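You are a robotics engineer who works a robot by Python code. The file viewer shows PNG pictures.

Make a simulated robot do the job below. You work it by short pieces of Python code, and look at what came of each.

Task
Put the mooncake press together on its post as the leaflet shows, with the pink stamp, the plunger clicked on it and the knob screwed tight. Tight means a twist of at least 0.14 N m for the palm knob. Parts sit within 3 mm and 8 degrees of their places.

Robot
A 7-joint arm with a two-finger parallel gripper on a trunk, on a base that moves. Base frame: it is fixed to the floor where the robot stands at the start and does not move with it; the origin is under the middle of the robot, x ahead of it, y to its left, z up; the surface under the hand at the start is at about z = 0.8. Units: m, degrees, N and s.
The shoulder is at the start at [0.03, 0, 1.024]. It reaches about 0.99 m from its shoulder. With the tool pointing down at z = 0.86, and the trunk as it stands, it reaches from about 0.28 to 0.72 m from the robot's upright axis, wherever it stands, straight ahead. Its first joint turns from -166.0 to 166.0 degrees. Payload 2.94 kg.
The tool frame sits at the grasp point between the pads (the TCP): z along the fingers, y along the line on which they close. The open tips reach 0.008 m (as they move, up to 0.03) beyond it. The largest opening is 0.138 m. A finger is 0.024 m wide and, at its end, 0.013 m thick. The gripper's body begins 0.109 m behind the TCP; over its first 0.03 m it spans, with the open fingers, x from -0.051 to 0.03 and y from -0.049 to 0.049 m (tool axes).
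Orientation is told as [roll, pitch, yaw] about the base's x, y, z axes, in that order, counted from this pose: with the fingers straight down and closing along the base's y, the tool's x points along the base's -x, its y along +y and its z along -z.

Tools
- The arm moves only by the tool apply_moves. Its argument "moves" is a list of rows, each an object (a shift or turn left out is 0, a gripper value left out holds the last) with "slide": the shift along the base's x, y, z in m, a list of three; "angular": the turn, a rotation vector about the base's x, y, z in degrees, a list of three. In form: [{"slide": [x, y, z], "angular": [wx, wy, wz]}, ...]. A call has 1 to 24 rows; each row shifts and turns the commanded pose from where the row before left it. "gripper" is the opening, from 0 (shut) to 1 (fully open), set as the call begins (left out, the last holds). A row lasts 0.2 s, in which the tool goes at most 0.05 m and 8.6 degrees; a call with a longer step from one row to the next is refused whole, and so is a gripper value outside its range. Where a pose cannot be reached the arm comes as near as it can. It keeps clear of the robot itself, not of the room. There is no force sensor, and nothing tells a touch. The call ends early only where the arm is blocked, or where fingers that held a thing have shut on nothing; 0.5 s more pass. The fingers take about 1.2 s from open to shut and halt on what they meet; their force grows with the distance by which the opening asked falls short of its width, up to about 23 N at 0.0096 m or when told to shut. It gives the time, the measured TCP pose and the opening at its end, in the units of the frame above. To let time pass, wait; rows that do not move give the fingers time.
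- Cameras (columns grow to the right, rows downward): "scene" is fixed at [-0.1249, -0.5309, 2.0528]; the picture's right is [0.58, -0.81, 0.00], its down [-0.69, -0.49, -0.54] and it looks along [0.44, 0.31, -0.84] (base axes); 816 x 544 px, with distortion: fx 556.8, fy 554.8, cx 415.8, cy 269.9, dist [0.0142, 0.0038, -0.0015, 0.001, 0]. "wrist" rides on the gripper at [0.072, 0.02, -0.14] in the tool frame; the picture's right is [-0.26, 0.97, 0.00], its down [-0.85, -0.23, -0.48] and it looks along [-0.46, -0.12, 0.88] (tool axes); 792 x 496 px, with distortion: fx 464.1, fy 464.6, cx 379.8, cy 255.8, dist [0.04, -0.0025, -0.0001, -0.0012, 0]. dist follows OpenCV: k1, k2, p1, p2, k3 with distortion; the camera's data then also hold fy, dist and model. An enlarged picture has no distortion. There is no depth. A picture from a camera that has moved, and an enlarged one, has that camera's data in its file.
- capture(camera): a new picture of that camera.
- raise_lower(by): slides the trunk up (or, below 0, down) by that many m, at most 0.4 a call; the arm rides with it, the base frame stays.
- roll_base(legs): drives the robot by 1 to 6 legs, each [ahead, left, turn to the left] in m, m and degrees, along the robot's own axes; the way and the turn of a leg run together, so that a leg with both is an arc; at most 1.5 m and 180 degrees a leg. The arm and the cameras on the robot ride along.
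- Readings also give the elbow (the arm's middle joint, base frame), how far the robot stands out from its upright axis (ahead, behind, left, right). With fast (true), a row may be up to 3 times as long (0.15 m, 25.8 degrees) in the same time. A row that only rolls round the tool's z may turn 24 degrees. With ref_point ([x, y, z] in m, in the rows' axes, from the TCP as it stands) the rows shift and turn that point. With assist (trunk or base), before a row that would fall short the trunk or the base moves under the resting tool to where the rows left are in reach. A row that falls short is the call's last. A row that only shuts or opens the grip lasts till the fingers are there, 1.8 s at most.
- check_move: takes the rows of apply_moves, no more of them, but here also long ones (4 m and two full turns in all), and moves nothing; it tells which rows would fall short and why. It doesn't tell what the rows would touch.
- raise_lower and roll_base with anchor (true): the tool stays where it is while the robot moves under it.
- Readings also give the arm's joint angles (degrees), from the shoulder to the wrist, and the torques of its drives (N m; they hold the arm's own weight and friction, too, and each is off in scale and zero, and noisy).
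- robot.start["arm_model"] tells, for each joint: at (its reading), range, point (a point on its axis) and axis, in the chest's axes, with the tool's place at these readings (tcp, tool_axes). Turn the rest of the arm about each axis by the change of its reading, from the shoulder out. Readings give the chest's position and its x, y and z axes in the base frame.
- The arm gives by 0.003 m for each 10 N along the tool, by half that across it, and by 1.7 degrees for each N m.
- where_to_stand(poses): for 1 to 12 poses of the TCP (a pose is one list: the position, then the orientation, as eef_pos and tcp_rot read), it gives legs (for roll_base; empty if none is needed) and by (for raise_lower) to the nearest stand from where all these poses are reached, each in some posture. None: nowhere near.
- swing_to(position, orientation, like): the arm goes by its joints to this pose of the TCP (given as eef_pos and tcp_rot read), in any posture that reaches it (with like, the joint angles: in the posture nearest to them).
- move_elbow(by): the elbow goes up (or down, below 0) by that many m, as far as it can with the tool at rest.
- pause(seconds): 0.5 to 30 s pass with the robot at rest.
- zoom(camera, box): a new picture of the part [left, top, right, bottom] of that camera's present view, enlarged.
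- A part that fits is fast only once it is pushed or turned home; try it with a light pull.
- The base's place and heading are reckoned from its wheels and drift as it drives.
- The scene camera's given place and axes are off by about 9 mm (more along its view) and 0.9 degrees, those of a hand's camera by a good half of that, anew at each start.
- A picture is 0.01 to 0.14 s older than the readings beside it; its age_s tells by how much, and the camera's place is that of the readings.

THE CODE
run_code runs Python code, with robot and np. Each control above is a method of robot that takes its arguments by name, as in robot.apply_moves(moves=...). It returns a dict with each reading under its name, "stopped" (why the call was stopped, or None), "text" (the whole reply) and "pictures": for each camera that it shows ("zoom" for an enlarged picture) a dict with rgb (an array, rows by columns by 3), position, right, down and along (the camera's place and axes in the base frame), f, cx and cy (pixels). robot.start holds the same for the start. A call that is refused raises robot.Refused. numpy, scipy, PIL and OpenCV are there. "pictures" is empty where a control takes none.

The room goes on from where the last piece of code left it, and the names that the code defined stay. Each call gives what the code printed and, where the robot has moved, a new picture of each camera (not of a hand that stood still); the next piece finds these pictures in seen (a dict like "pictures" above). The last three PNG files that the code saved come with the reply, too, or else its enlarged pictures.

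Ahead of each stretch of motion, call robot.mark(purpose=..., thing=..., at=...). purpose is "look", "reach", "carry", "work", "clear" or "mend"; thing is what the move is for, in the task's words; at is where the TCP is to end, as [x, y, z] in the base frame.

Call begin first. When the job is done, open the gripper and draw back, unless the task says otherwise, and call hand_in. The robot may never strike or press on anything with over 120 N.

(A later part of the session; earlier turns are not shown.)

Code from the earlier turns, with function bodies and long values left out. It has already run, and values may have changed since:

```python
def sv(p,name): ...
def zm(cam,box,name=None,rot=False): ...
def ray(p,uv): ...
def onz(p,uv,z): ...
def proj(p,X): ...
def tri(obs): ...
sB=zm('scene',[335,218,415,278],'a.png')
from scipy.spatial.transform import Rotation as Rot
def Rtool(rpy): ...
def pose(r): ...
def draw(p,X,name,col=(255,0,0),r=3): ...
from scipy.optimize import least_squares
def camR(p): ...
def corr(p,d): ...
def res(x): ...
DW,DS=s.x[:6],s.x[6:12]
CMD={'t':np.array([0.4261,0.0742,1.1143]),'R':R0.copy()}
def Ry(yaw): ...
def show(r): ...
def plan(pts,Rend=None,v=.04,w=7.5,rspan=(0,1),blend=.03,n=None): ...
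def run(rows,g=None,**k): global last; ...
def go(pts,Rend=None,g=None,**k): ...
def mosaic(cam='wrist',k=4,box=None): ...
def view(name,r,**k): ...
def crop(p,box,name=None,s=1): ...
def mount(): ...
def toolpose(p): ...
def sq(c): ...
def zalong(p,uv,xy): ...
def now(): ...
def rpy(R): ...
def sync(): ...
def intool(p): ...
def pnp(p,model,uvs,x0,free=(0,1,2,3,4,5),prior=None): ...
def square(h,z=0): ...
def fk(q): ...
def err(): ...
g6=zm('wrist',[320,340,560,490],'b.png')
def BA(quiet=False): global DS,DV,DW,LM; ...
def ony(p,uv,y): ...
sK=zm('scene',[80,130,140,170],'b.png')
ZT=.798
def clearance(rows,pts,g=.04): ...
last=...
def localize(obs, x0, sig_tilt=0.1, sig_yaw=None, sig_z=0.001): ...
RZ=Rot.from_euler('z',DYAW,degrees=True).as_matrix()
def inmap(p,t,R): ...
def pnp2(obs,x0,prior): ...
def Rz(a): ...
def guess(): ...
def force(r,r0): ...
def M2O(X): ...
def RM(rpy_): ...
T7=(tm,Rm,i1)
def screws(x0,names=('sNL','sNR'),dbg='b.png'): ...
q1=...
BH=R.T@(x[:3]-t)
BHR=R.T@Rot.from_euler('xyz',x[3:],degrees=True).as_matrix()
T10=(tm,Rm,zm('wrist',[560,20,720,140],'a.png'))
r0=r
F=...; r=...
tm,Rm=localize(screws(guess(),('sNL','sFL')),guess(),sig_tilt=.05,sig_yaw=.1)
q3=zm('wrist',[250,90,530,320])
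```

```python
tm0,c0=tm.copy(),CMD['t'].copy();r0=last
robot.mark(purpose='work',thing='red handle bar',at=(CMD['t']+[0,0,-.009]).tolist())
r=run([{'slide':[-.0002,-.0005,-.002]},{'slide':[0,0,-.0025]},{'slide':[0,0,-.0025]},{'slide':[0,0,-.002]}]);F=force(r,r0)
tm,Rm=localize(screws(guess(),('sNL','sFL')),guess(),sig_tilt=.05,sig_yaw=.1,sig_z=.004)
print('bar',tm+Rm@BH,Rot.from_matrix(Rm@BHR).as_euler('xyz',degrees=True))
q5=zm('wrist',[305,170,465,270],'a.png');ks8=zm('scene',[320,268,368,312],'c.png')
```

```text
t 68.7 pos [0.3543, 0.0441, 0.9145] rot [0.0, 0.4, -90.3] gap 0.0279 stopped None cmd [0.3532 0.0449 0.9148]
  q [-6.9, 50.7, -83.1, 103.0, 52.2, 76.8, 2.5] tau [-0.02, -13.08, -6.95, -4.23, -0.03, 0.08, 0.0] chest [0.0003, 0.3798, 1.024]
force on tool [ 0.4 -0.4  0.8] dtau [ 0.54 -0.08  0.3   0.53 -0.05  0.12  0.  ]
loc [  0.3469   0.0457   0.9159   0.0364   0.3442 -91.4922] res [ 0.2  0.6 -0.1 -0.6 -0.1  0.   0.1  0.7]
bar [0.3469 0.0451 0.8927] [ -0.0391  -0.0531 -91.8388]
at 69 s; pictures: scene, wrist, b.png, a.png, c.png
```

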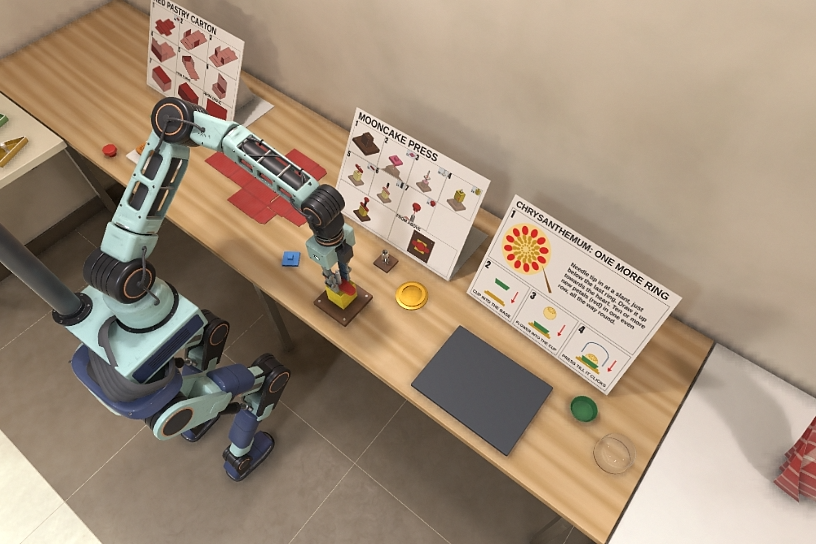

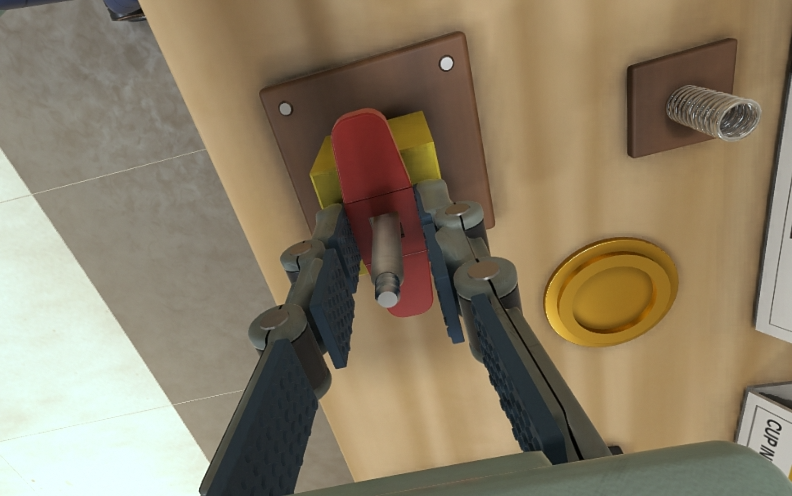

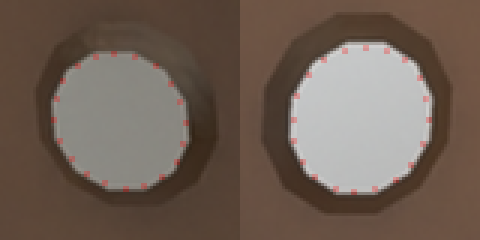

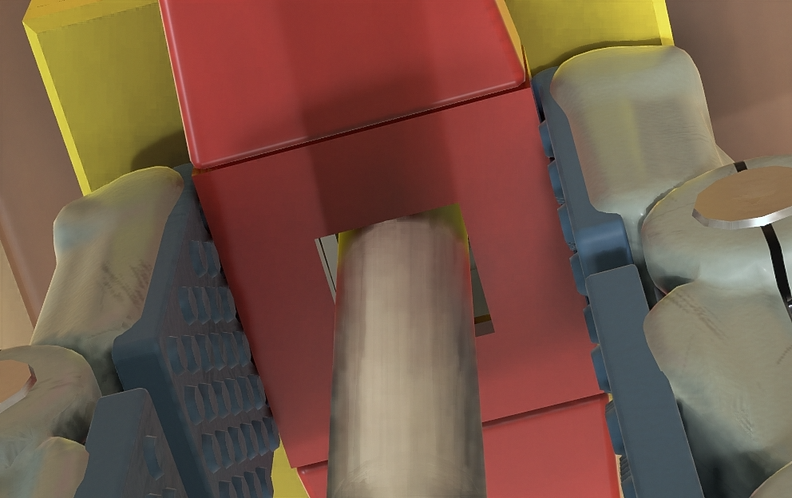

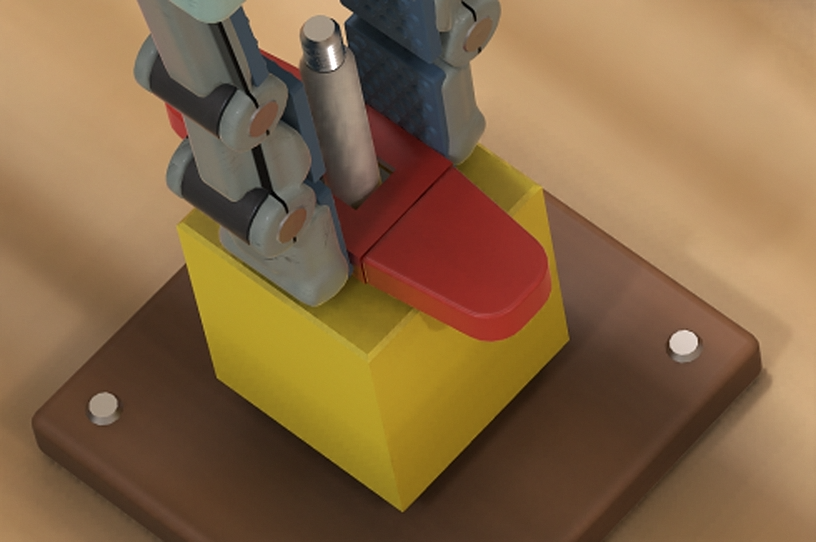

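```python
r=run([{'slide':[0,.0002,-.002]},{'slide':[0,0,-.0025]},{'slide':[0,0,-.002]}]);F=force(r,r0)
g_=guess();g_[2]=.9155
tm,Rm=localize(screws(g_,('sNL','sFL')),g_,sig_tilt=.05,sig_yaw=.1,sig_z=.004)
print('bar',tm+Rm@BH,Rot.from_matrix(Rm@BHR).as_euler('xyz',degrees=True))
q6=zm('wrist',[305,170,465,270],'a.png');ks9=zm('scene',[320,268,368,312],'c.png')
```

```text
t 69.4 pos [0.3541, 0.0442, 0.9143] rot [0.2, 0.2, -90.3] gap 0.0279 stopped None cmd [0.3532 0.0451 0.9083]
  q [-6.9, 50.7, -82.9, 103.1, 52.3, 76.6, 2.4] tau [0.68, -9.51, -3.11, -1.73, -0.11, -0.43, -0.03] chest [-0.0009, 0.3792, 1.0232]
force on tool [ 0.4  1.4 14.8] dtau [ 1.24  3.49  4.14  3.03 -0.13 -0.39 -0.03]
loc [  0.3469   0.0461   0.9149   0.2294   0.1675 -91.465 ] res [ 0.1  0.3 -0.1 -0.3 -0.  -0.  -0.2  0.4]
bar [0.3469 0.0453 0.8916] [  0.1549  -0.2286 -91.8129]
at 69 s; pictures: scene, wrist, b.png, a.png, c.png
```

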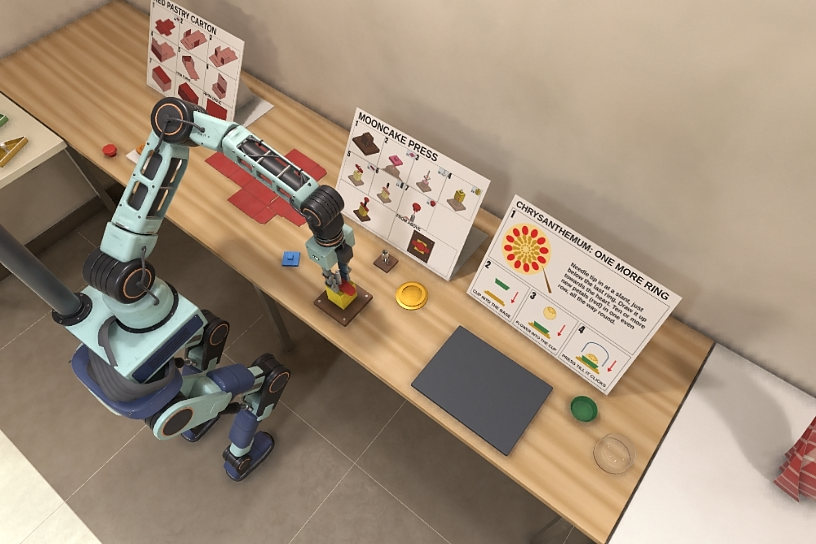

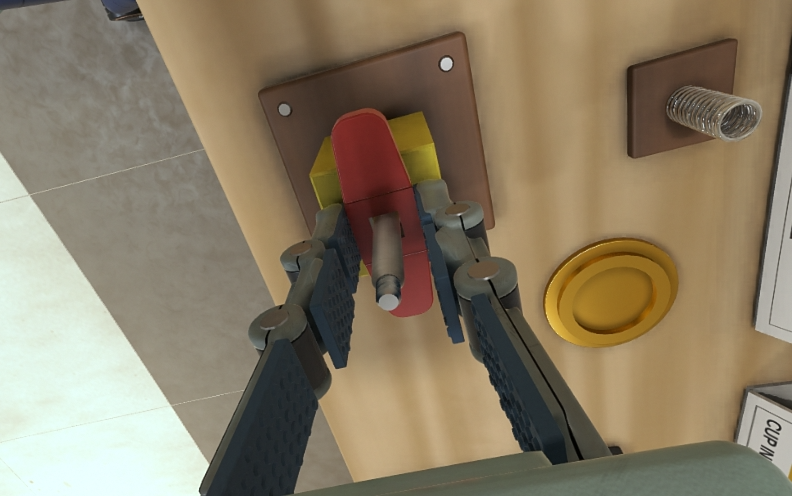

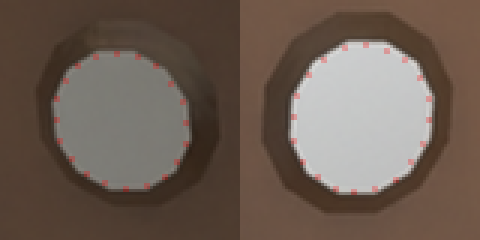

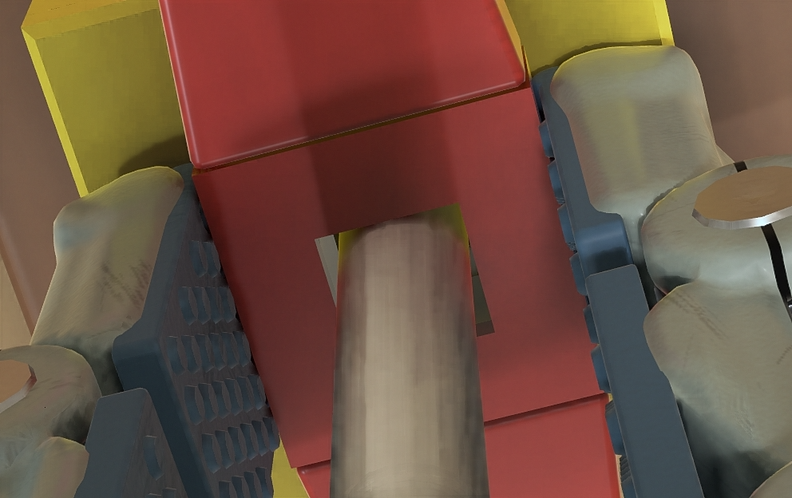

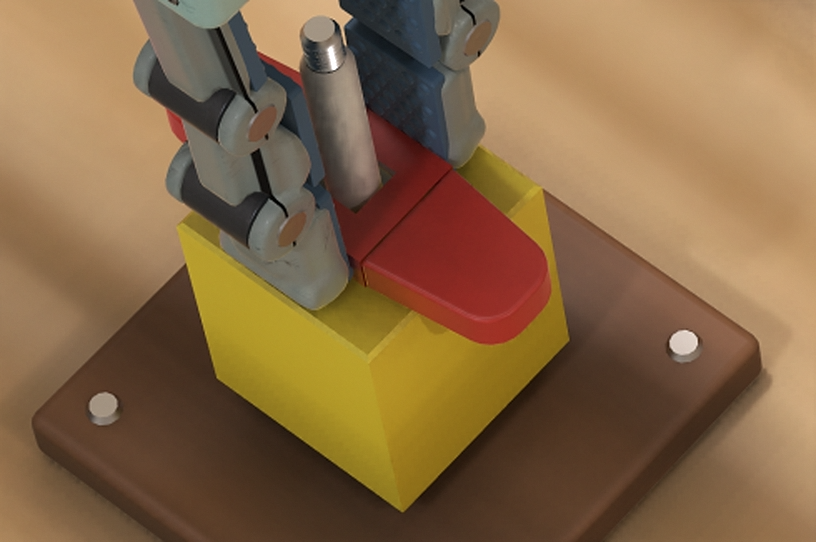

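```python
robot.mark(purpose='clear',thing='red handle bar',at=(CMD['t']+[0,0,.0058]).tolist())
r=run([{'slide':[0,0,.003]},{'slide':[0,0,.0028]}])
sp,_=tri([(inmap(T10[2],*T10[:2]),(479,309.5)),(inmap(T7[2],*T7[:2]),(230,352))]);print(sp,_,LM['spr'])
SPR=(sp+LM['spr'])/2
hov=M2O([SPR[0],SPR[1],.905])
rows=[{}]+plan([CMD['t']+[0,0,.09],[hov[0]-.01,hov[1],.995],hov],RM([0,0,-91.5]),v=.04,blend=.035,rspan=(.25,.9))
A_,B_=np.array([.5553,-.1408,ZT]),np.array([.572,.28,ZT]);up=np.array([.15,-.006,.26])
card2=np.array([M2O(A_+(B_-A_)*a+up*b) for a in np.linspace(0,1,60) for b in np.linspace(0,1,60)])
print(clearance(rows+[{'slide':[0,0,-.048]}],card2,.04))
ck_=robot.check_move(moves=rows+[{'slide':[0,0,-.048]}])['text'];print(ck_)
if ck_=='every row is in reach':
    robot.mark(purpose='reach',thing='spring',at=M2O([SPR[0],SPR[1],.857]).tolist())
    r=run(rows,g=.040);err()
    u1=zm('wrist',[280,90,520,260],'a.png');ks10=zm('scene',[320,268,368,312],'c.png')
```

```text
t 70.2 pos [0.3533, 0.0444, 0.9156] rot [0.1, 0.2, -90.3] gap 0.0279 stopped None cmd [0.3532 0.0451 0.9141]
  q [-7.2, 50.5, -83.1, 103.3, 52.1, 76.6, 2.6] tau [0.21, -12.46, -6.17, -4.54, -0.1, 0.18, -0.04] chest [0.0002, 0.3797, 1.0234]
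[0.5054 0.0316 0.8534] [0.0, 0.0] [0.5069 0.0299 0.8493]
[0.187 0.193 0.207 0.22  0.196 0.163 0.129 0.093 0.068 0.051 0.044 0.02 ]
every row is in reach
t 73.1 pos [0.5139, 0.0313, 0.9028] rot [0.1, 0.1, -90.3] gap 0.0403 stopped None cmd [0.5127 0.0326 0.904 ]
  q [1.7, 62.4, -75.0, 71.8, 59.2, 85.9, 22.7] tau [-0.34, -19.62, -7.41, -3.78, -0.06, -0.06, -0.02] chest [0.0004, 0.3796, 1.0239]
now [0.5135 0.0324 0.903 ] [ -0.01   0.12 -90.34] err mm [ 0.7 -0.2 -1. ]
at 73 s; pictures: scene, wrist, a.png, c.png
```

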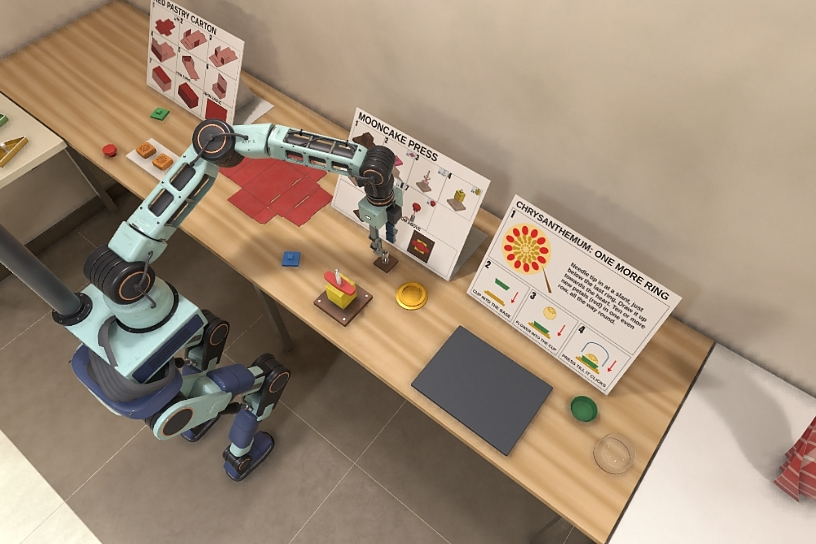

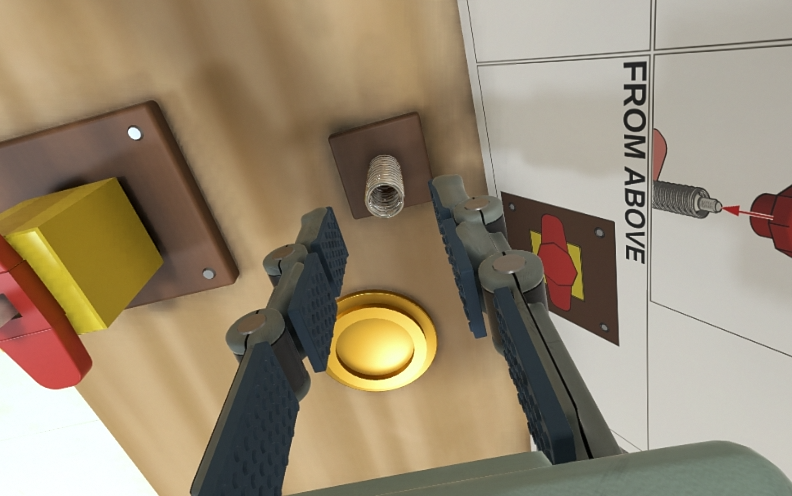

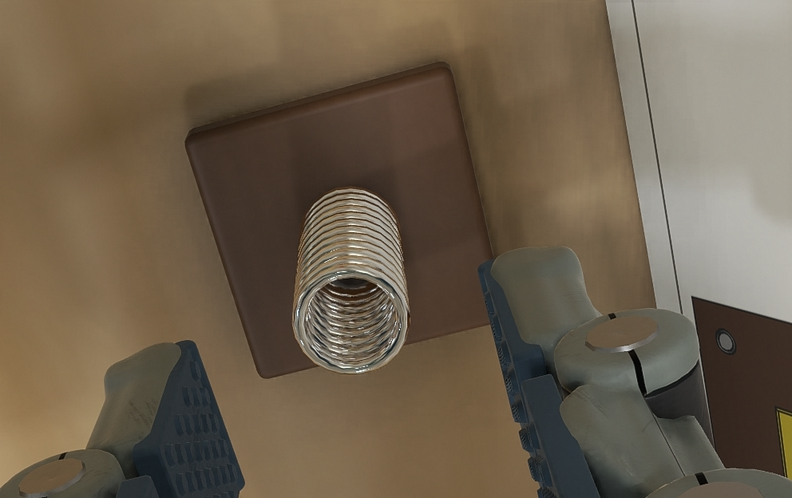

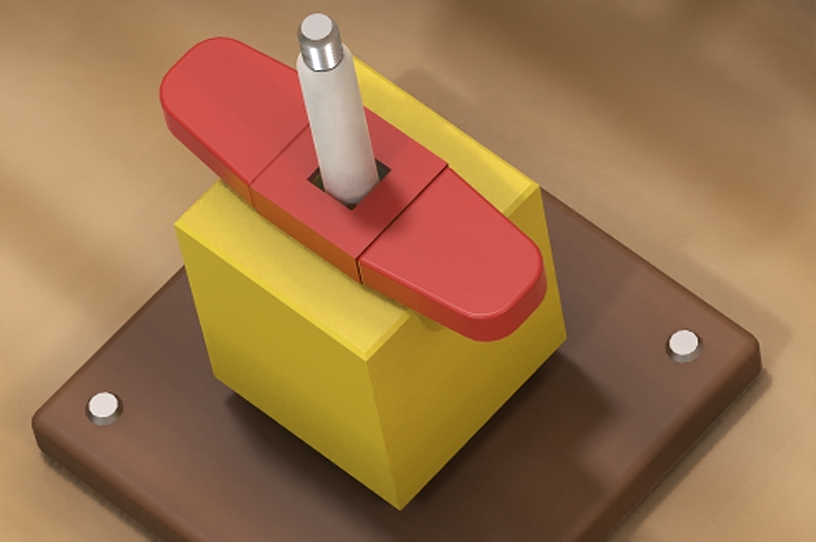

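```python
ob=screws(guess(),('sFL','sFR'))+[('l2',u1,(726,341))]
tm,Rm=localize(ob,guess(),sig_tilt=.05,sig_yaw=.1,sig_z=.002)
Wm=inmap(u1,tm,Rm)
sp,_=tri([(Wm,(351,322)),(inmap(T10[2],*T10[:2]),(479,309.5)),(inmap(T7[2],*T7[:2]),(230,352)),(corr(g6,DW+DV['v3']),(390,314)),(corr(sB,DS),(498,308))]);print(sp,_)
print(onz(Wm,(351,322),.8495),onz(Wm,(292,322),.8495),onz(Wm,(410,322),.8495),onz(Wm,(304,322),.8495),onz(Wm,(398,322),.8495))
print('base near edge',onz(Wm,(346,187),.804))
u2=zm('scene',[335,218,415,278],'a.png')
```

```text
loc [  0.5075   0.0305   0.9031  -0.0111   0.1134 -91.5668] res [-0.2 -0.7  0.7  0.7 -0.6  0.1 -0.  -0.  -0.9 -0. ]
[0.5069 0.03   0.8493] [0.0003, 0.0005, 0.0001, 0.0003, 0.0001]
[0.5067 0.0298 0.8495] [0.4978 0.0326 0.8495] [0.5156 0.0271 0.8495] [0.4996 0.032  0.8495] [0.5138 0.0277 0.8495]
base near edge [0.5085 0.0382 0.804 ]
at 73 s; pictures: b.png, a.png
```

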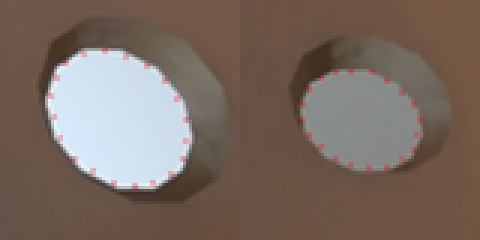

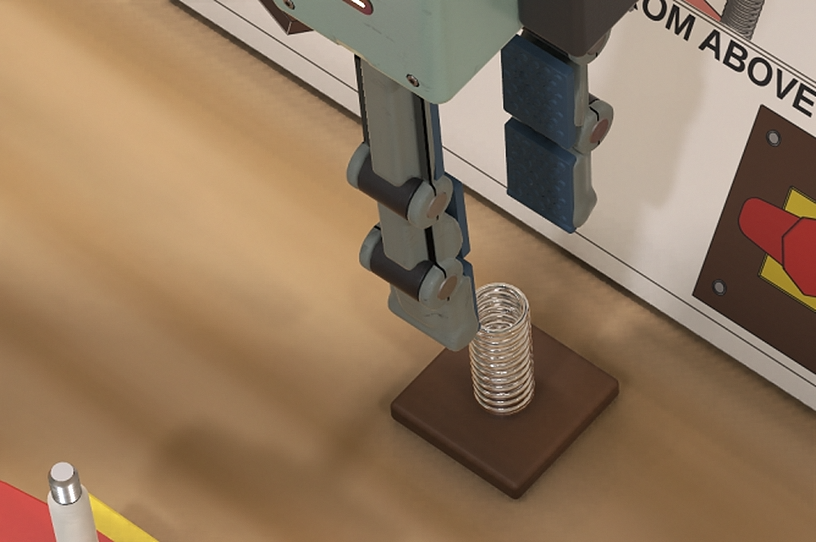

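```python
tm0,c0=tm.copy(),CMD['t'].copy()
d=np.array([.5068,.0299,.856])-tm
r=go([CMD['t']+RZ@d],v=.02);r0=r
r=run([{}],g=.0125);err();force(r,r0)
u3=zm('wrist',[290,130,490,290],'a.png');u4=zm('scene',[335,218,415,278],'c.png')
ob=screws(guess(),('sFL','sFR'));tm,Rm=localize(ob,guess(),sig_tilt=.05,sig_yaw=.1,sig_z=.002)
```

```text
t 74.4 pos [0.5124, 0.0311, 0.8549] rot [0.1, 0.1, -90.3] gap 0.0403 stopped None cmd [0.5121 0.032  0.8569]
  q [1.2, 65.4, -72.9, 75.3, 61.7, 81.3, 20.9] tau [0.07, -19.07, -8.11, -4.05, 0.06, 0.09, 0.0] chest [0.0004, 0.3797, 1.0232]
t 75.1 pos [0.5124, 0.031, 0.8548] rot [0.1, 0.1, -90.3] gap 0.0181 stopped None cmd [0.5121 0.032  0.8569]
  q [1.2, 65.4, -72.9, 75.3, 61.7, 81.3, 20.9] tau [-0.18, -19.22, -7.95, -3.88, 0.01, 0.01, 0.02] chest [0.0004, 0.3796, 1.0232]
now [0.5117 0.0323 0.8547] [  0.08   0.05 -90.35] err mm [-0.4  0.3 -2.2]
force on tool [-0.   0.1  0.3] dtau [-0.25 -0.15  0.16  0.17 -0.05 -0.08  0.02]
loc [  0.5067   0.031    0.8551   0.0837   0.055  -91.5337] res [-0.3  0.2  0.3 -0.3  0.   0.2 -0.4  0.4]
at 75 s; pictures: scene, wrist, a.png, c.png, b.png
```

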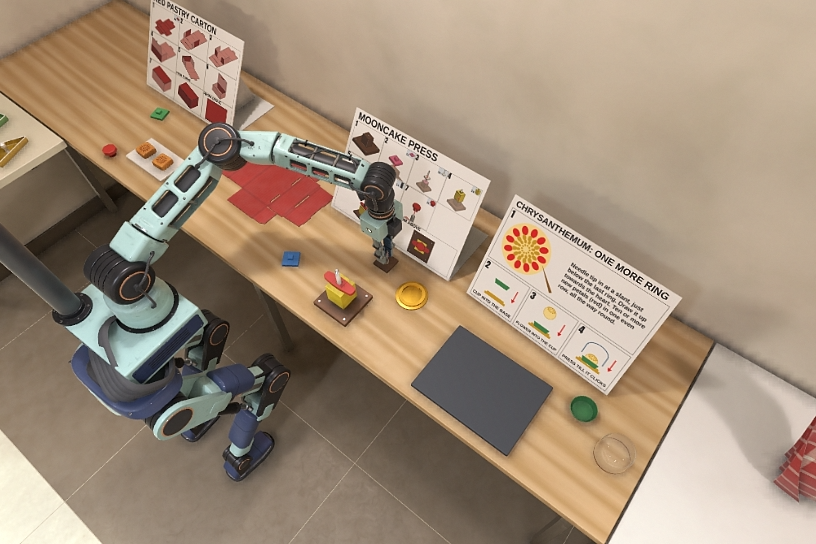

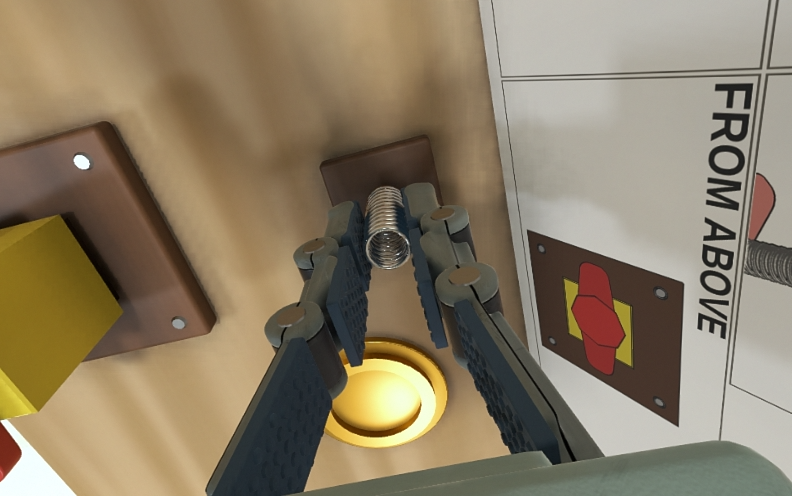

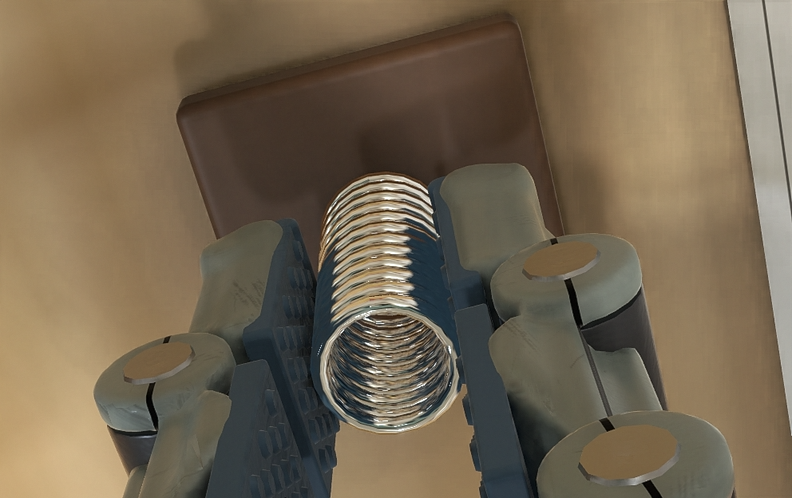

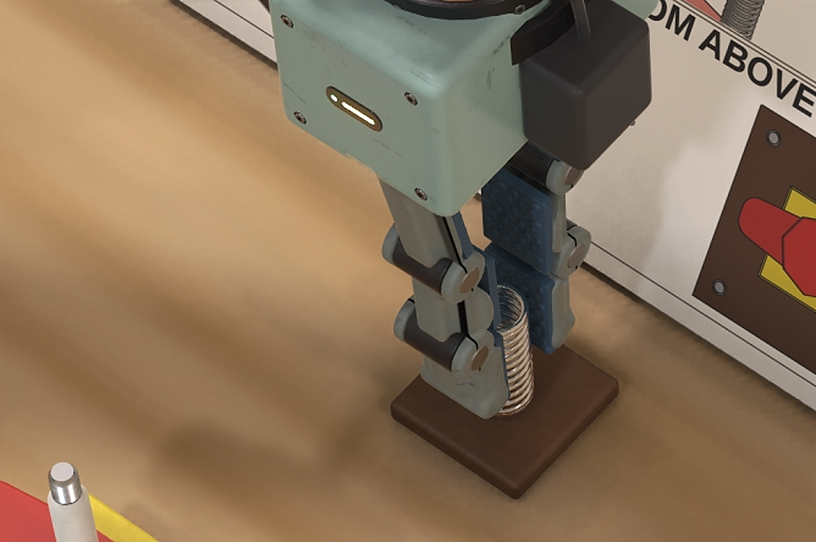

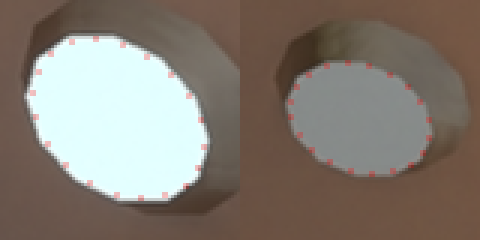

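```python
top=onz(inmap(u3,tm,Rm),(390,369),.8495);print(top)
SPH=Rm.T@(np.r_[top[:2],.804]-tm);print(SPH)
ROD=np.array([.3469,.0461])
Rt=Rtool([0,0,-91.5])
tgt=M2O(np.r_[ROD,.952]-Rt@SPH);print(tgt)
robot.mark(purpose='carry',thing='spring',at=(tgt-[0,0,.06]).tolist())
r=go([[CMD['t'][0],CMD['t'][1],1.025],[tgt[0],tgt[1],1.025],tgt],v=.032,blend=.035);err();r0=r
tm,Rm=localize(screws(guess(),('sNL','sFL','sFR')),guess(),sig_tilt=.05,sig_yaw=.1,sig_z=.002)
print('spring bottom',tm+Rm@SPH)
u5=zm('wrist',[290,130,490,290],'a.png');u6=zm('scene',[310,245,370,305],'c.png')
```

```text
[0.5069 0.0297 0.8495]
[-0.0014  0.0001  0.0511]
[0.3531 0.0459 1.0021]
t 78.1 pos [0.3538, 0.0468, 1.003] rot [0.1, 0.1, -90.3] gap 0.0181 stopped None cmd [0.3531 0.0459 1.0021]
  q [-9.0, 45.4, -89.5, 95.4, 45.7, 85.9, 6.9] tau [-0.73, -11.82, -6.8, -5.37, 0.03, -0.06, 0.06] chest [-0.001, 0.379, 1.0239]
now [0.3546 0.0463 1.0027] [  0.07   0.09 -90.28] err mm [1.5 0.4 0.6]
loc [  0.3475   0.0484   1.0041   0.0705   0.0838 -91.5074] res [ 0.  -0.2 -0.4 -0.3  0.4  0.6  0.  -0.1  1.4 -0. ]
spring bottom [0.3476 0.0471 0.953 ]
at 78 s; pictures: scene, wrist, b.png, a.png, c.png
```

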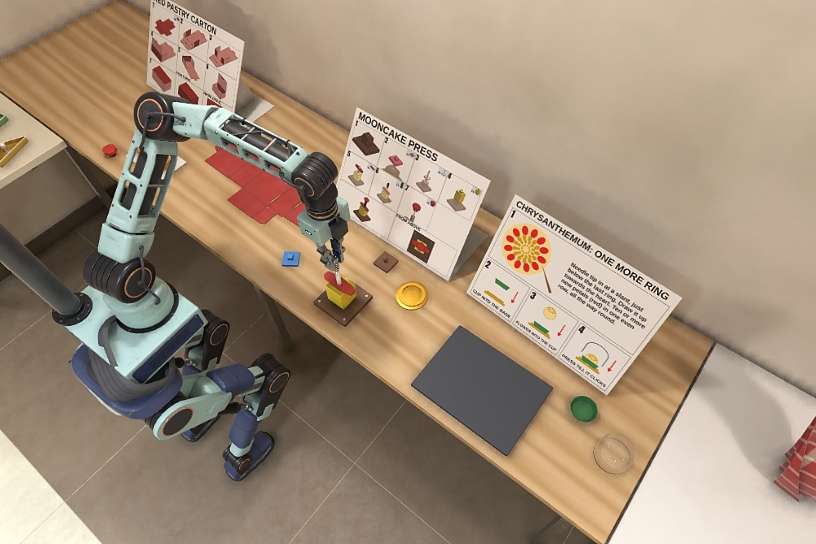

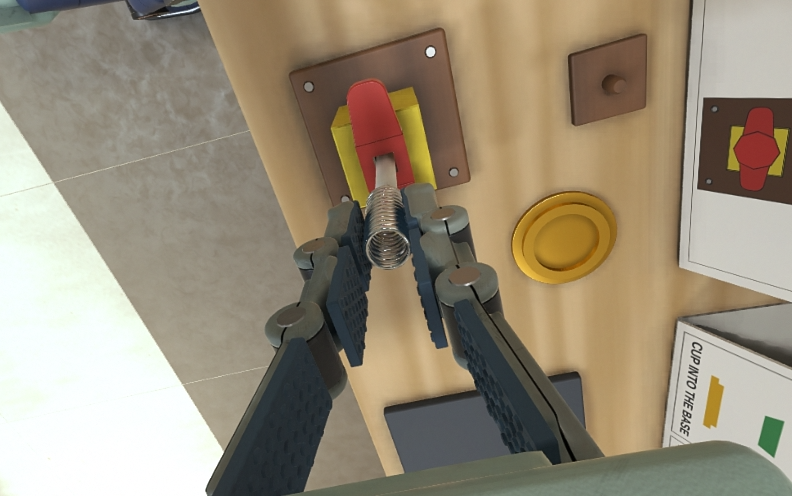

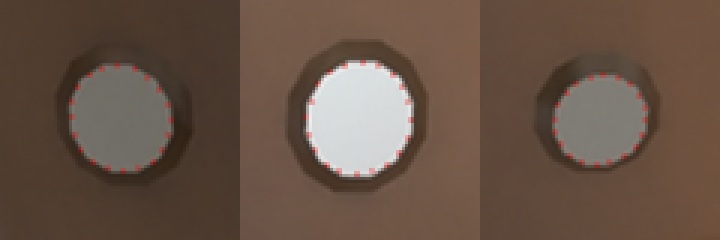

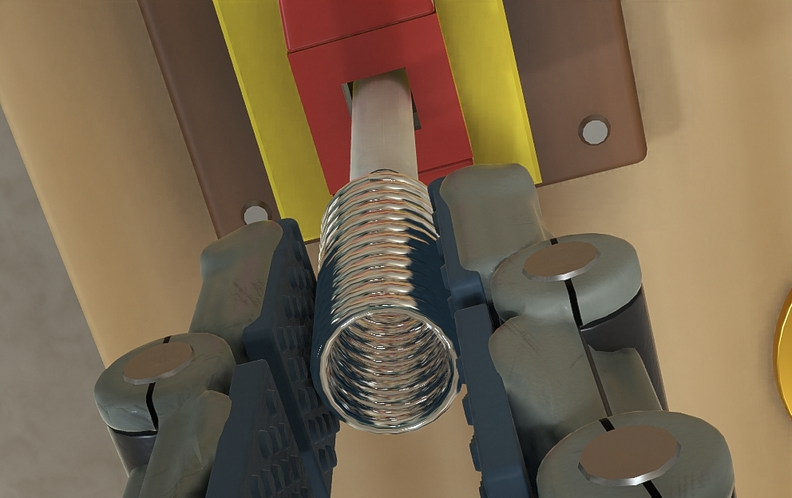

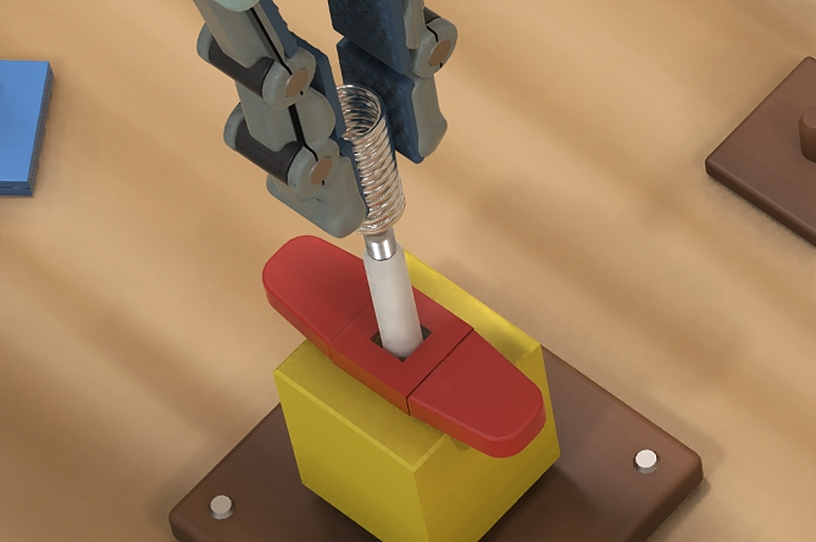

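```python
tm0,c0=tm.copy(),CMD['t'].copy()
r=run([{'slide':[-.0005,-.0007,-.003]}]+[{'slide':[0,0,-d]} for d in(.005,.006,.005,.004)]);F=force(r,r0)
if F[2]<3:
    r=run([{'slide':[0,0,-d]} for d in(.005,.009,.010,.007,.004,.0015)]);F=force(r,r0)
tm,Rm=localize(screws(guess(),('sNL','sFL')),guess(),sig_tilt=.05,sig_yaw=.1,sig_z=.002)
print('spring bottom',tm+Rm@SPH)
u7=zm('wrist',[290,130,490,290],'a.png');u8=zm('scene',[310,245,370,305],'c.png')
```

```text
t 79.3 pos [0.3527, 0.0461, 0.9797] rot [0.1, 0.1, -90.3] gap 0.0181 stopped None cmd [0.3526 0.0452 0.9791]
  q [-8.8, 46.3, -87.8, 98.0, 46.8, 83.0, 6.0] tau [-0.55, -12.34, -7.09, -5.24, 0.07, -0.03, -0.03] chest [-0.0011, 0.379, 1.0239]
force on tool [ 0.1 -0.1 -0.7] dtau [ 0.18 -0.52 -0.29  0.13  0.04  0.03 -0.09]
t 80.8 pos [0.3536, 0.0452, 0.9429] rot [0.1, 0.1, -90.3] gap 0.0181 stopped None cmd [0.3526 0.0452 0.9426]
  q [-8.1, 48.5, -85.3, 101.1, 49.6, 79.2, 4.2] tau [-0.04, -12.53, -7.22, -4.97, 0.03, 0.01, -0.02] chest [-0.0007, 0.3787, 1.024]
force on tool [ 0.5 -0.2 -0.9] dtau [ 0.69 -0.71 -0.42  0.4   0.    0.07 -0.08]
loc [  0.3474   0.0472   0.9435   0.0846   0.1228 -91.4296] res [ 0.1 -0.1 -0.1  0.1  0.  -0.  -0.5 -0.1]
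spring bottom [0.3476 0.0459 0.8924]
at 81 s; pictures: scene, wrist, b.png, a.png, c.png
```

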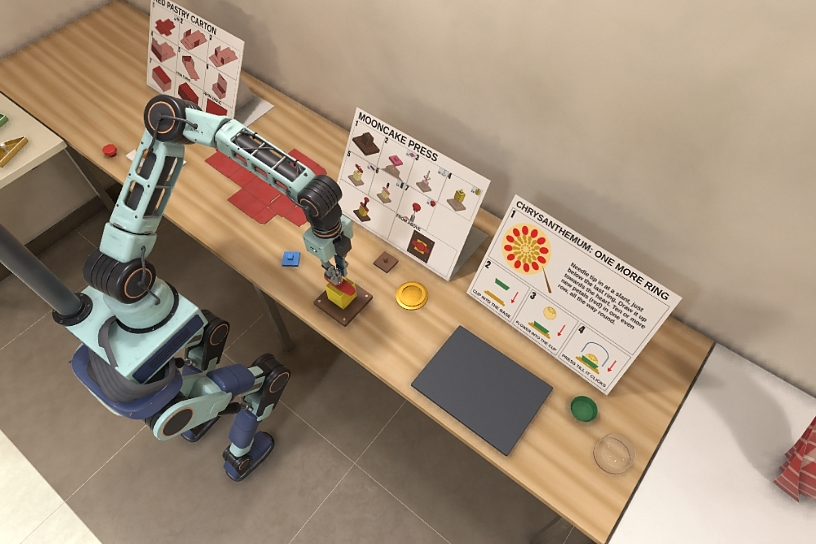

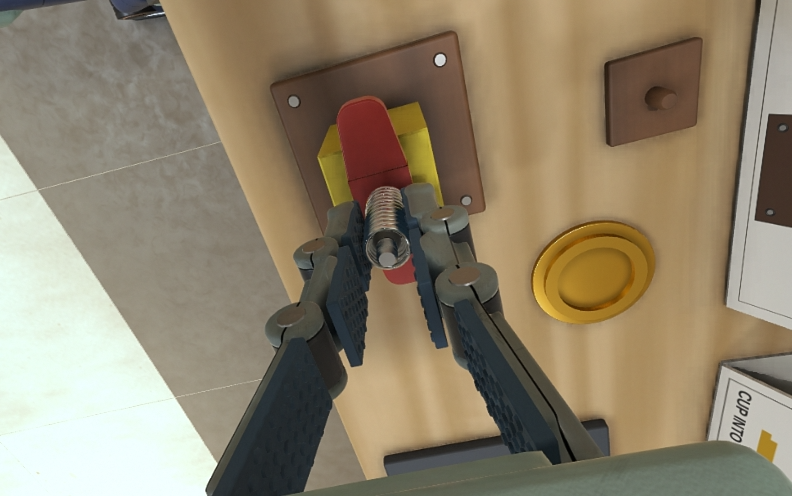

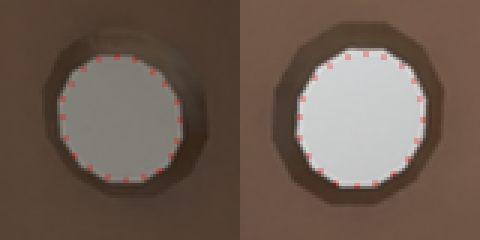

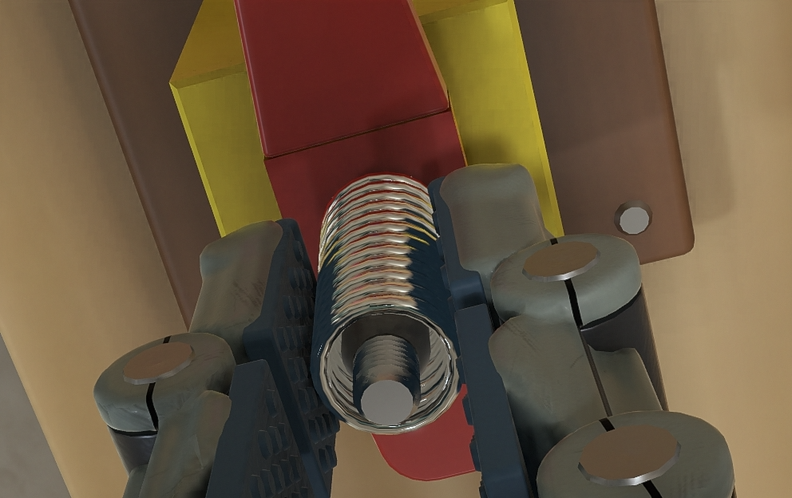

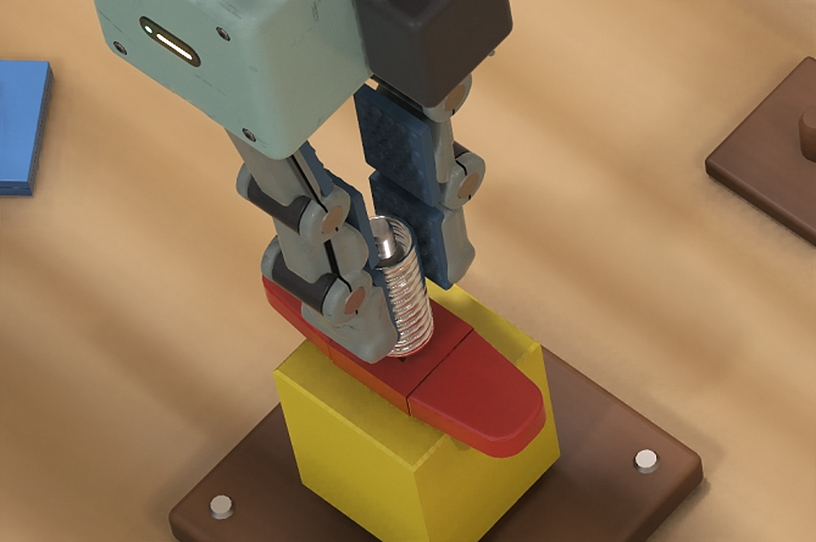

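```python
S=corr(sK,DS)
print('hub',[onz(S,uv,ZT) for uv in[(387,345),(432,368),(496,322),(441,330)]])
for z in(.822,.826,.83):
    P=np.array([onz(S,uv,z) for uv in[(386,193),(452,195),(483,231),(462,279),(397,312),(334,310),(301,273),(324,224)]]);c=P.mean(0)
    an=np.arctan2(P[:,1]-c[1],P[:,0]-c[0]);print(z,c,np.linalg.norm(P-c,axis=1).round(4),np.degrees(np.angle(np.exp(8j*an).mean()))/8)
print(last['text'])
```

```text
hub [array([0.3234, 0.9734, 0.798 ]), array([0.3248, 0.9589, 0.798 ]), array([0.3428, 0.9589, 0.798 ]), array([0.3338, 0.9671, 0.798 ])]
0.822 [0.3342 0.9679 0.822 ] [0.0201 0.0199 0.0199 0.0204 0.0201 0.0199 0.02   0.0205] 10.794095290232201
0.826 [0.3328 0.9631 0.826 ] [0.0201 0.0199 0.0199 0.0203 0.0201 0.0198 0.02   0.0204] 10.794095290232345
0.83 [0.3313 0.9582 0.83  ] [0.02   0.0198 0.0198 0.0202 0.02   0.0198 0.0199 0.0203] 10.794095290232358
time_s: 80.8
eef_pos: [0.3536, 0.0452, 0.9429]
tcp_rot: [0.1, 0.1, -90.3]
finger_gap: 0.0181
joint angles: [-8.1, 48.5, -85.3, 101.1, 49.6, 79.2, 4.2]
joint torques: [-0.04, -12.53, -7.22, -4.97, 0.03, 0.01, -0.02]
elbow: [0.303, 0.388, 1.2626]
joints allow a turn about the tool's z of: [180.0, -210.0]
trunk travel left (down, up): [-0.244, 0.21]
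robot x, y, heading: [-0.0029, 0.3788, 1.2]
stands out: [0.397, 0.283, 0.283, 0.393]
chest position: [-0.0007, 0.3787, 1.024]
chest axes: [[0.9998, 0.0205, 0.0], [-0.0205, 0.9998, 0.0], [0.0, 0.0, 1.0]]
at 81 s; pictures: none, as the robot has not moved
```

```python
KN=np.array([.334,.967]);hov=M2O([*KN,.89])
rows=plan([CMD['t']+[0,0,.075],[.45,.25,1.02],[.45,.60,1.01],hov+[0,-.02,.09],hov],np.array([0,0,79.5-rpy(CMD['R'])[2]]),v=.05,blend=.1,rspan=(.06,.97),w=8.5)
print(len(rows),max(np.linalg.norm(m['slide']) for m in rows),max(np.linalg.norm(m['angular']) for m in rows))
print(robot.check_move(moves=rows)['text'])
print(robot.check_move(moves=[{'slide':[0,0,.075]},{'slide':[.1,.3,0],'angular':[0,0,60]},{'slide':(hov-CMD['t']-[.1,.3,.075]).tolist(),'angular':[0,0,110]},{'slide':[0,0,-.055]}])['text'])
```

```text
24 0.048256583394916584 8.410826043652007
every row is in reach
every row is in reach
at 81 s; pictures: scene, wrist
```

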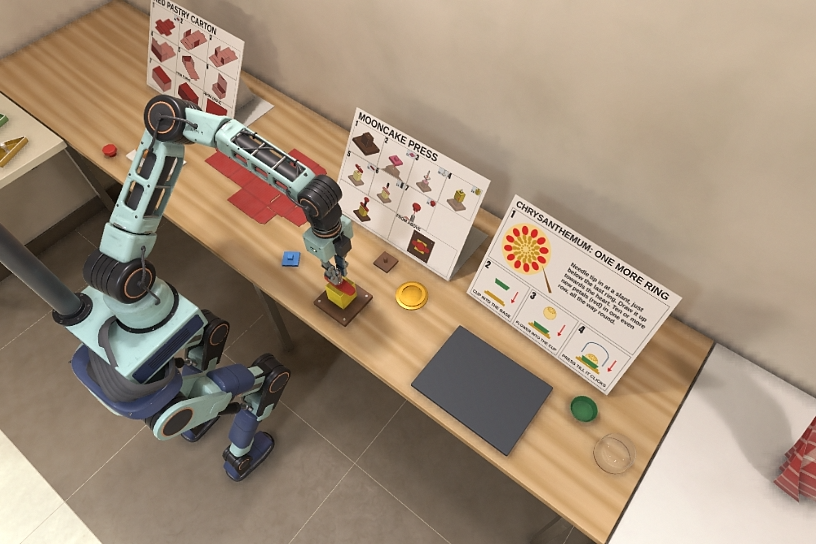

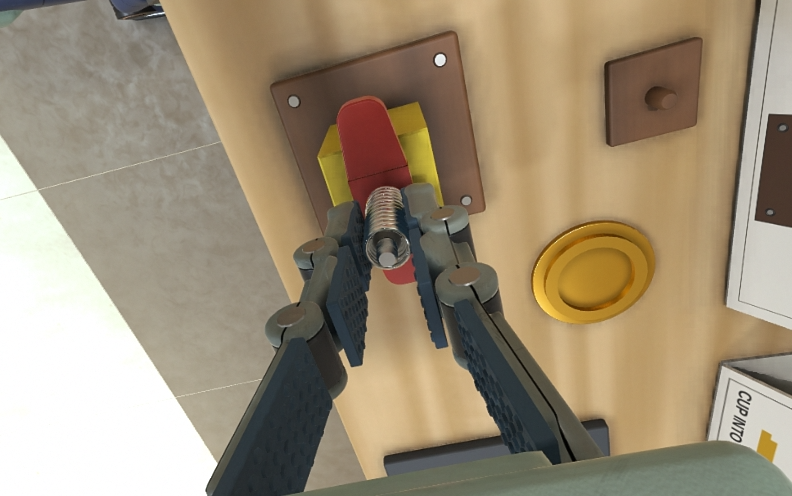

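```python
robot.mark(purpose='clear',thing='spring',at=(CMD['t']+[0,0,.055]).tolist())
r=run([{},{'slide':[0,0,.012]},{'slide':[0,0,.023]},{'slide':[0,0,.02]}],g=.058)
rows=plan([[.45,.25,1.03],[.45,.60,1.01],hov+[0,-.02,.09],hov],np.array([0,0,79.5-rpy(CMD['R'])[2]]),v=.049,blend=.1,rspan=(0,.95),w=8.5)
print(len(rows),max(np.linalg.norm(m['slide']) for m in rows),max(np.linalg.norm(m['angular']) for m in rows),clearance(rows,card2,.058).min())
robot.mark(purpose='reach',thing='palm knob',at=M2O([*KN,.836]).tolist())
r=run(rows);err()
w1=zm('wrist',[290,100,490,240],'a.png');u9=zm('scene',[315,255,370,305],'c.png')
```

```text
t 82.5 pos [0.354, 0.0464, 0.9977] rot [0.1, 0.0, -90.4] gap 0.0574 stopped None cmd [0.3526 0.0452 0.9976]
  q [-9.1, 45.6, -89.4, 95.9, 45.9, 85.5, 6.7] tau [-0.15, -12.04, -6.58, -5.25, -0.01, -0.02, 0.03] chest [-0.0007, 0.3788, 1.0243]
23 0.04809160995830665 8.437044566218596 0.167
t 87.6 pos [0.3215, 0.9647, 0.8882] rot [0.0, 0.2, 79.4] gap 0.0574 stopped None cmd [0.3206 0.965  0.889 ]
  q [-83.8, 63.1, -57.3, 51.4, 48.7, 84.8, -35.7] tau [-0.81, -22.31, -5.36, -5.12, 0.07, -0.05, -0.02] chest [-0.0007, 0.3786, 1.0245]
now [0.3222 0.9643 0.8886] [-0.01  0.28 79.43] err mm [ 1.5 -0.6 -0.4]
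at 88 s; pictures: scene, wrist, a.png, c.png
```

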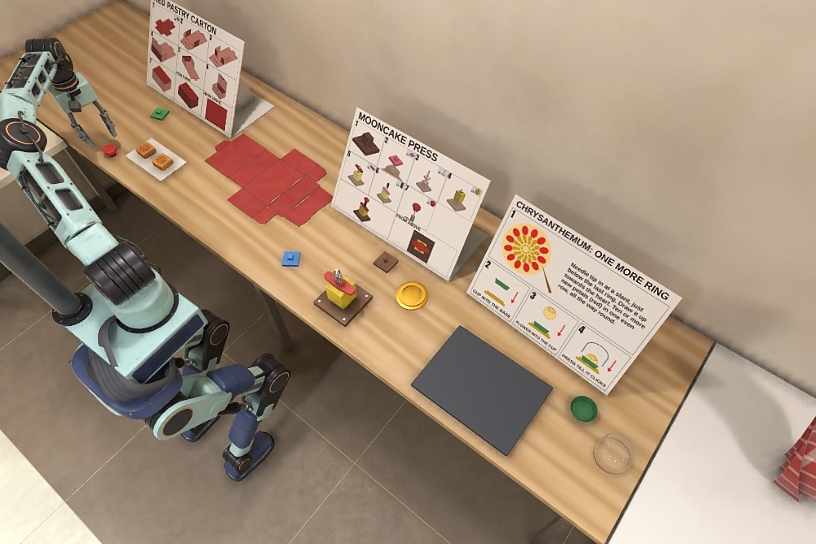

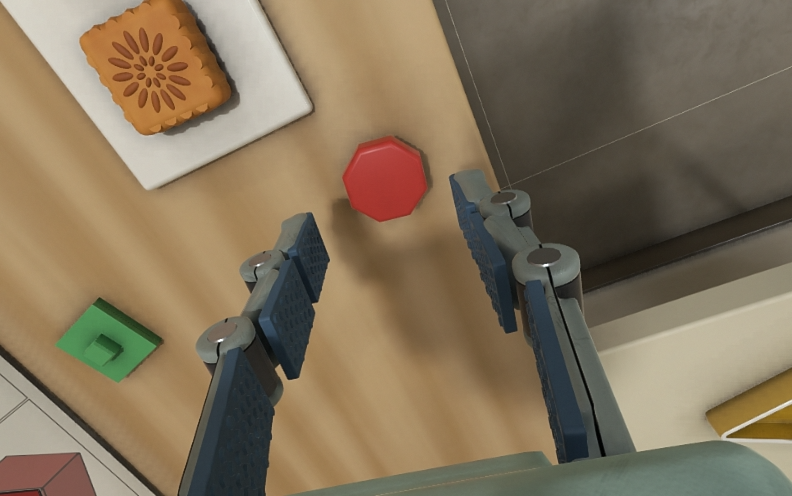

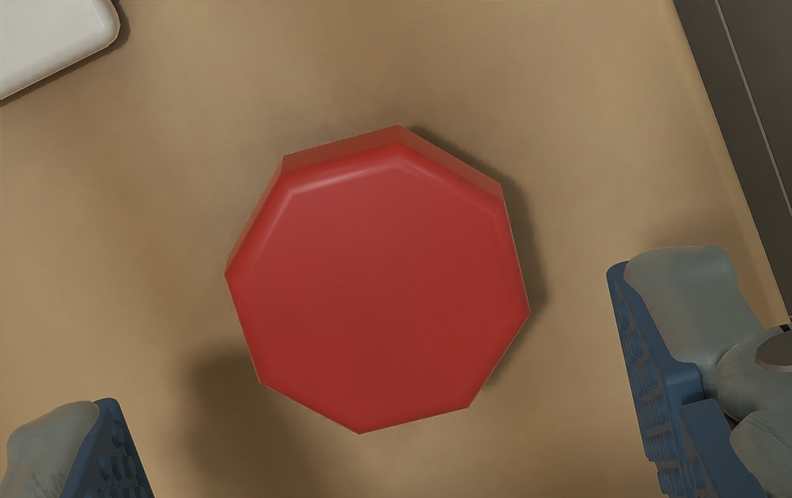

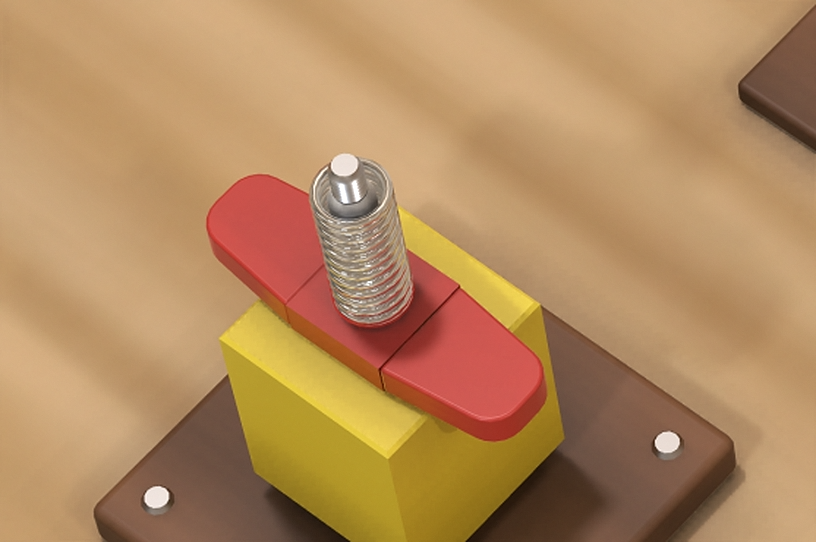

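```python
S=corr(sK,DS);W=corr(w1,DW)
def octfit(p,uvs,z,c0_,a0,Rr=None):
    P=np.array([onz(p,uv,z)[:2] for uv in uvs]);k=np.round((np.degrees(np.arctan2(*(P-c0_).T[::-1]))-a0)/45)
    def f(x):
        a=np.radians(x[2]+45*k);return (P-x[:2]-(Rr or x[3])*np.c_[np.cos(a),np.sin(a)]).ravel()*1000
    s=least_squares(f,[*c0_,a0,.021],x_scale=[.001,.001,1,.001]);return s.x,np.abs(s.fun).max().round(2)
for z in(.808,.81,.812):print('scene bottom',z,octfit(S,[(345,345),(413,346),(486,311),(508,262)],z,KN,10.8))
t,R=toolpose(w1)
for z in(.808,.81,.812):print('wrist bottom',z,octfit(W,[(284,155),(399,124),(501,183)],z,t[:2],12))
for z in(.818,.82,.822):print('wrist top',z,octfit(W,[(224,274),(259,382),(359,434),(469,408),(531,313)],z,t[:2],12))
print(t)
```

```text
scene bottom 0.808 (array([0.3357, 0.9731, 9.676 , 0.0215]), np.float64(0.69))
scene bottom 0.81 (array([0.335 , 0.9707, 9.676 , 0.0215]), np.float64(0.69))
scene bottom 0.812 (array([0.3342, 0.9683, 9.676 , 0.0214]), np.float64(0.69))
wrist bottom 0.808 (array([ 0.3219,  0.963 , 11.5586,  0.0217]), np.float64(0.02))
wrist bottom 0.81 (array([ 0.3216,  0.9623, 11.5586,  0.0215]), np.float64(0.02))
wrist bottom 0.812 (array([ 0.3213,  0.9617, 11.5586,  0.0213]), np.float64(0.02))
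wrist top 0.818 (array([ 0.3217,  0.9626, 11.4708,  0.0215]), np.float64(0.09))
wrist top 0.82 (array([ 0.3214,  0.9619, 11.4708,  0.0213]), np.float64(0.09))
wrist top 0.822 (array([ 0.3211,  0.9613, 11.4708,  0.0211]), np.float64(0.08))
[0.3222 0.9643 0.8886]
at 88 s; pictures: none, as the robot has not moved
```

```python
d=np.array([.3215,.962,.835])-t
r=go([CMD['t']+d],Rtool([0,-.1,79.1]),v=.02);t,R=err()
w2=zm('wrist',[290,150,490,300],'a.png')
```

```text
t 88.8 pos [0.3211, 0.9628, 0.8356] rot [0.1, 0.1, 78.9] gap 0.0574 stopped None cmd [0.32   0.9626 0.8354]
  q [-85.7, 65.8, -56.9, 56.8, 51.0, 78.9, -37.6] tau [0.09, -21.43, -5.9, -5.04, 0.01, 0.11, 0.01] chest [0.0003, 0.3781, 1.0251]
now [0.3216 0.9638 0.8361] [-0.    0.12 78.95] err mm [1.6 1.2 0.7]
at 89 s; pictures: scene, wrist, a.png
```

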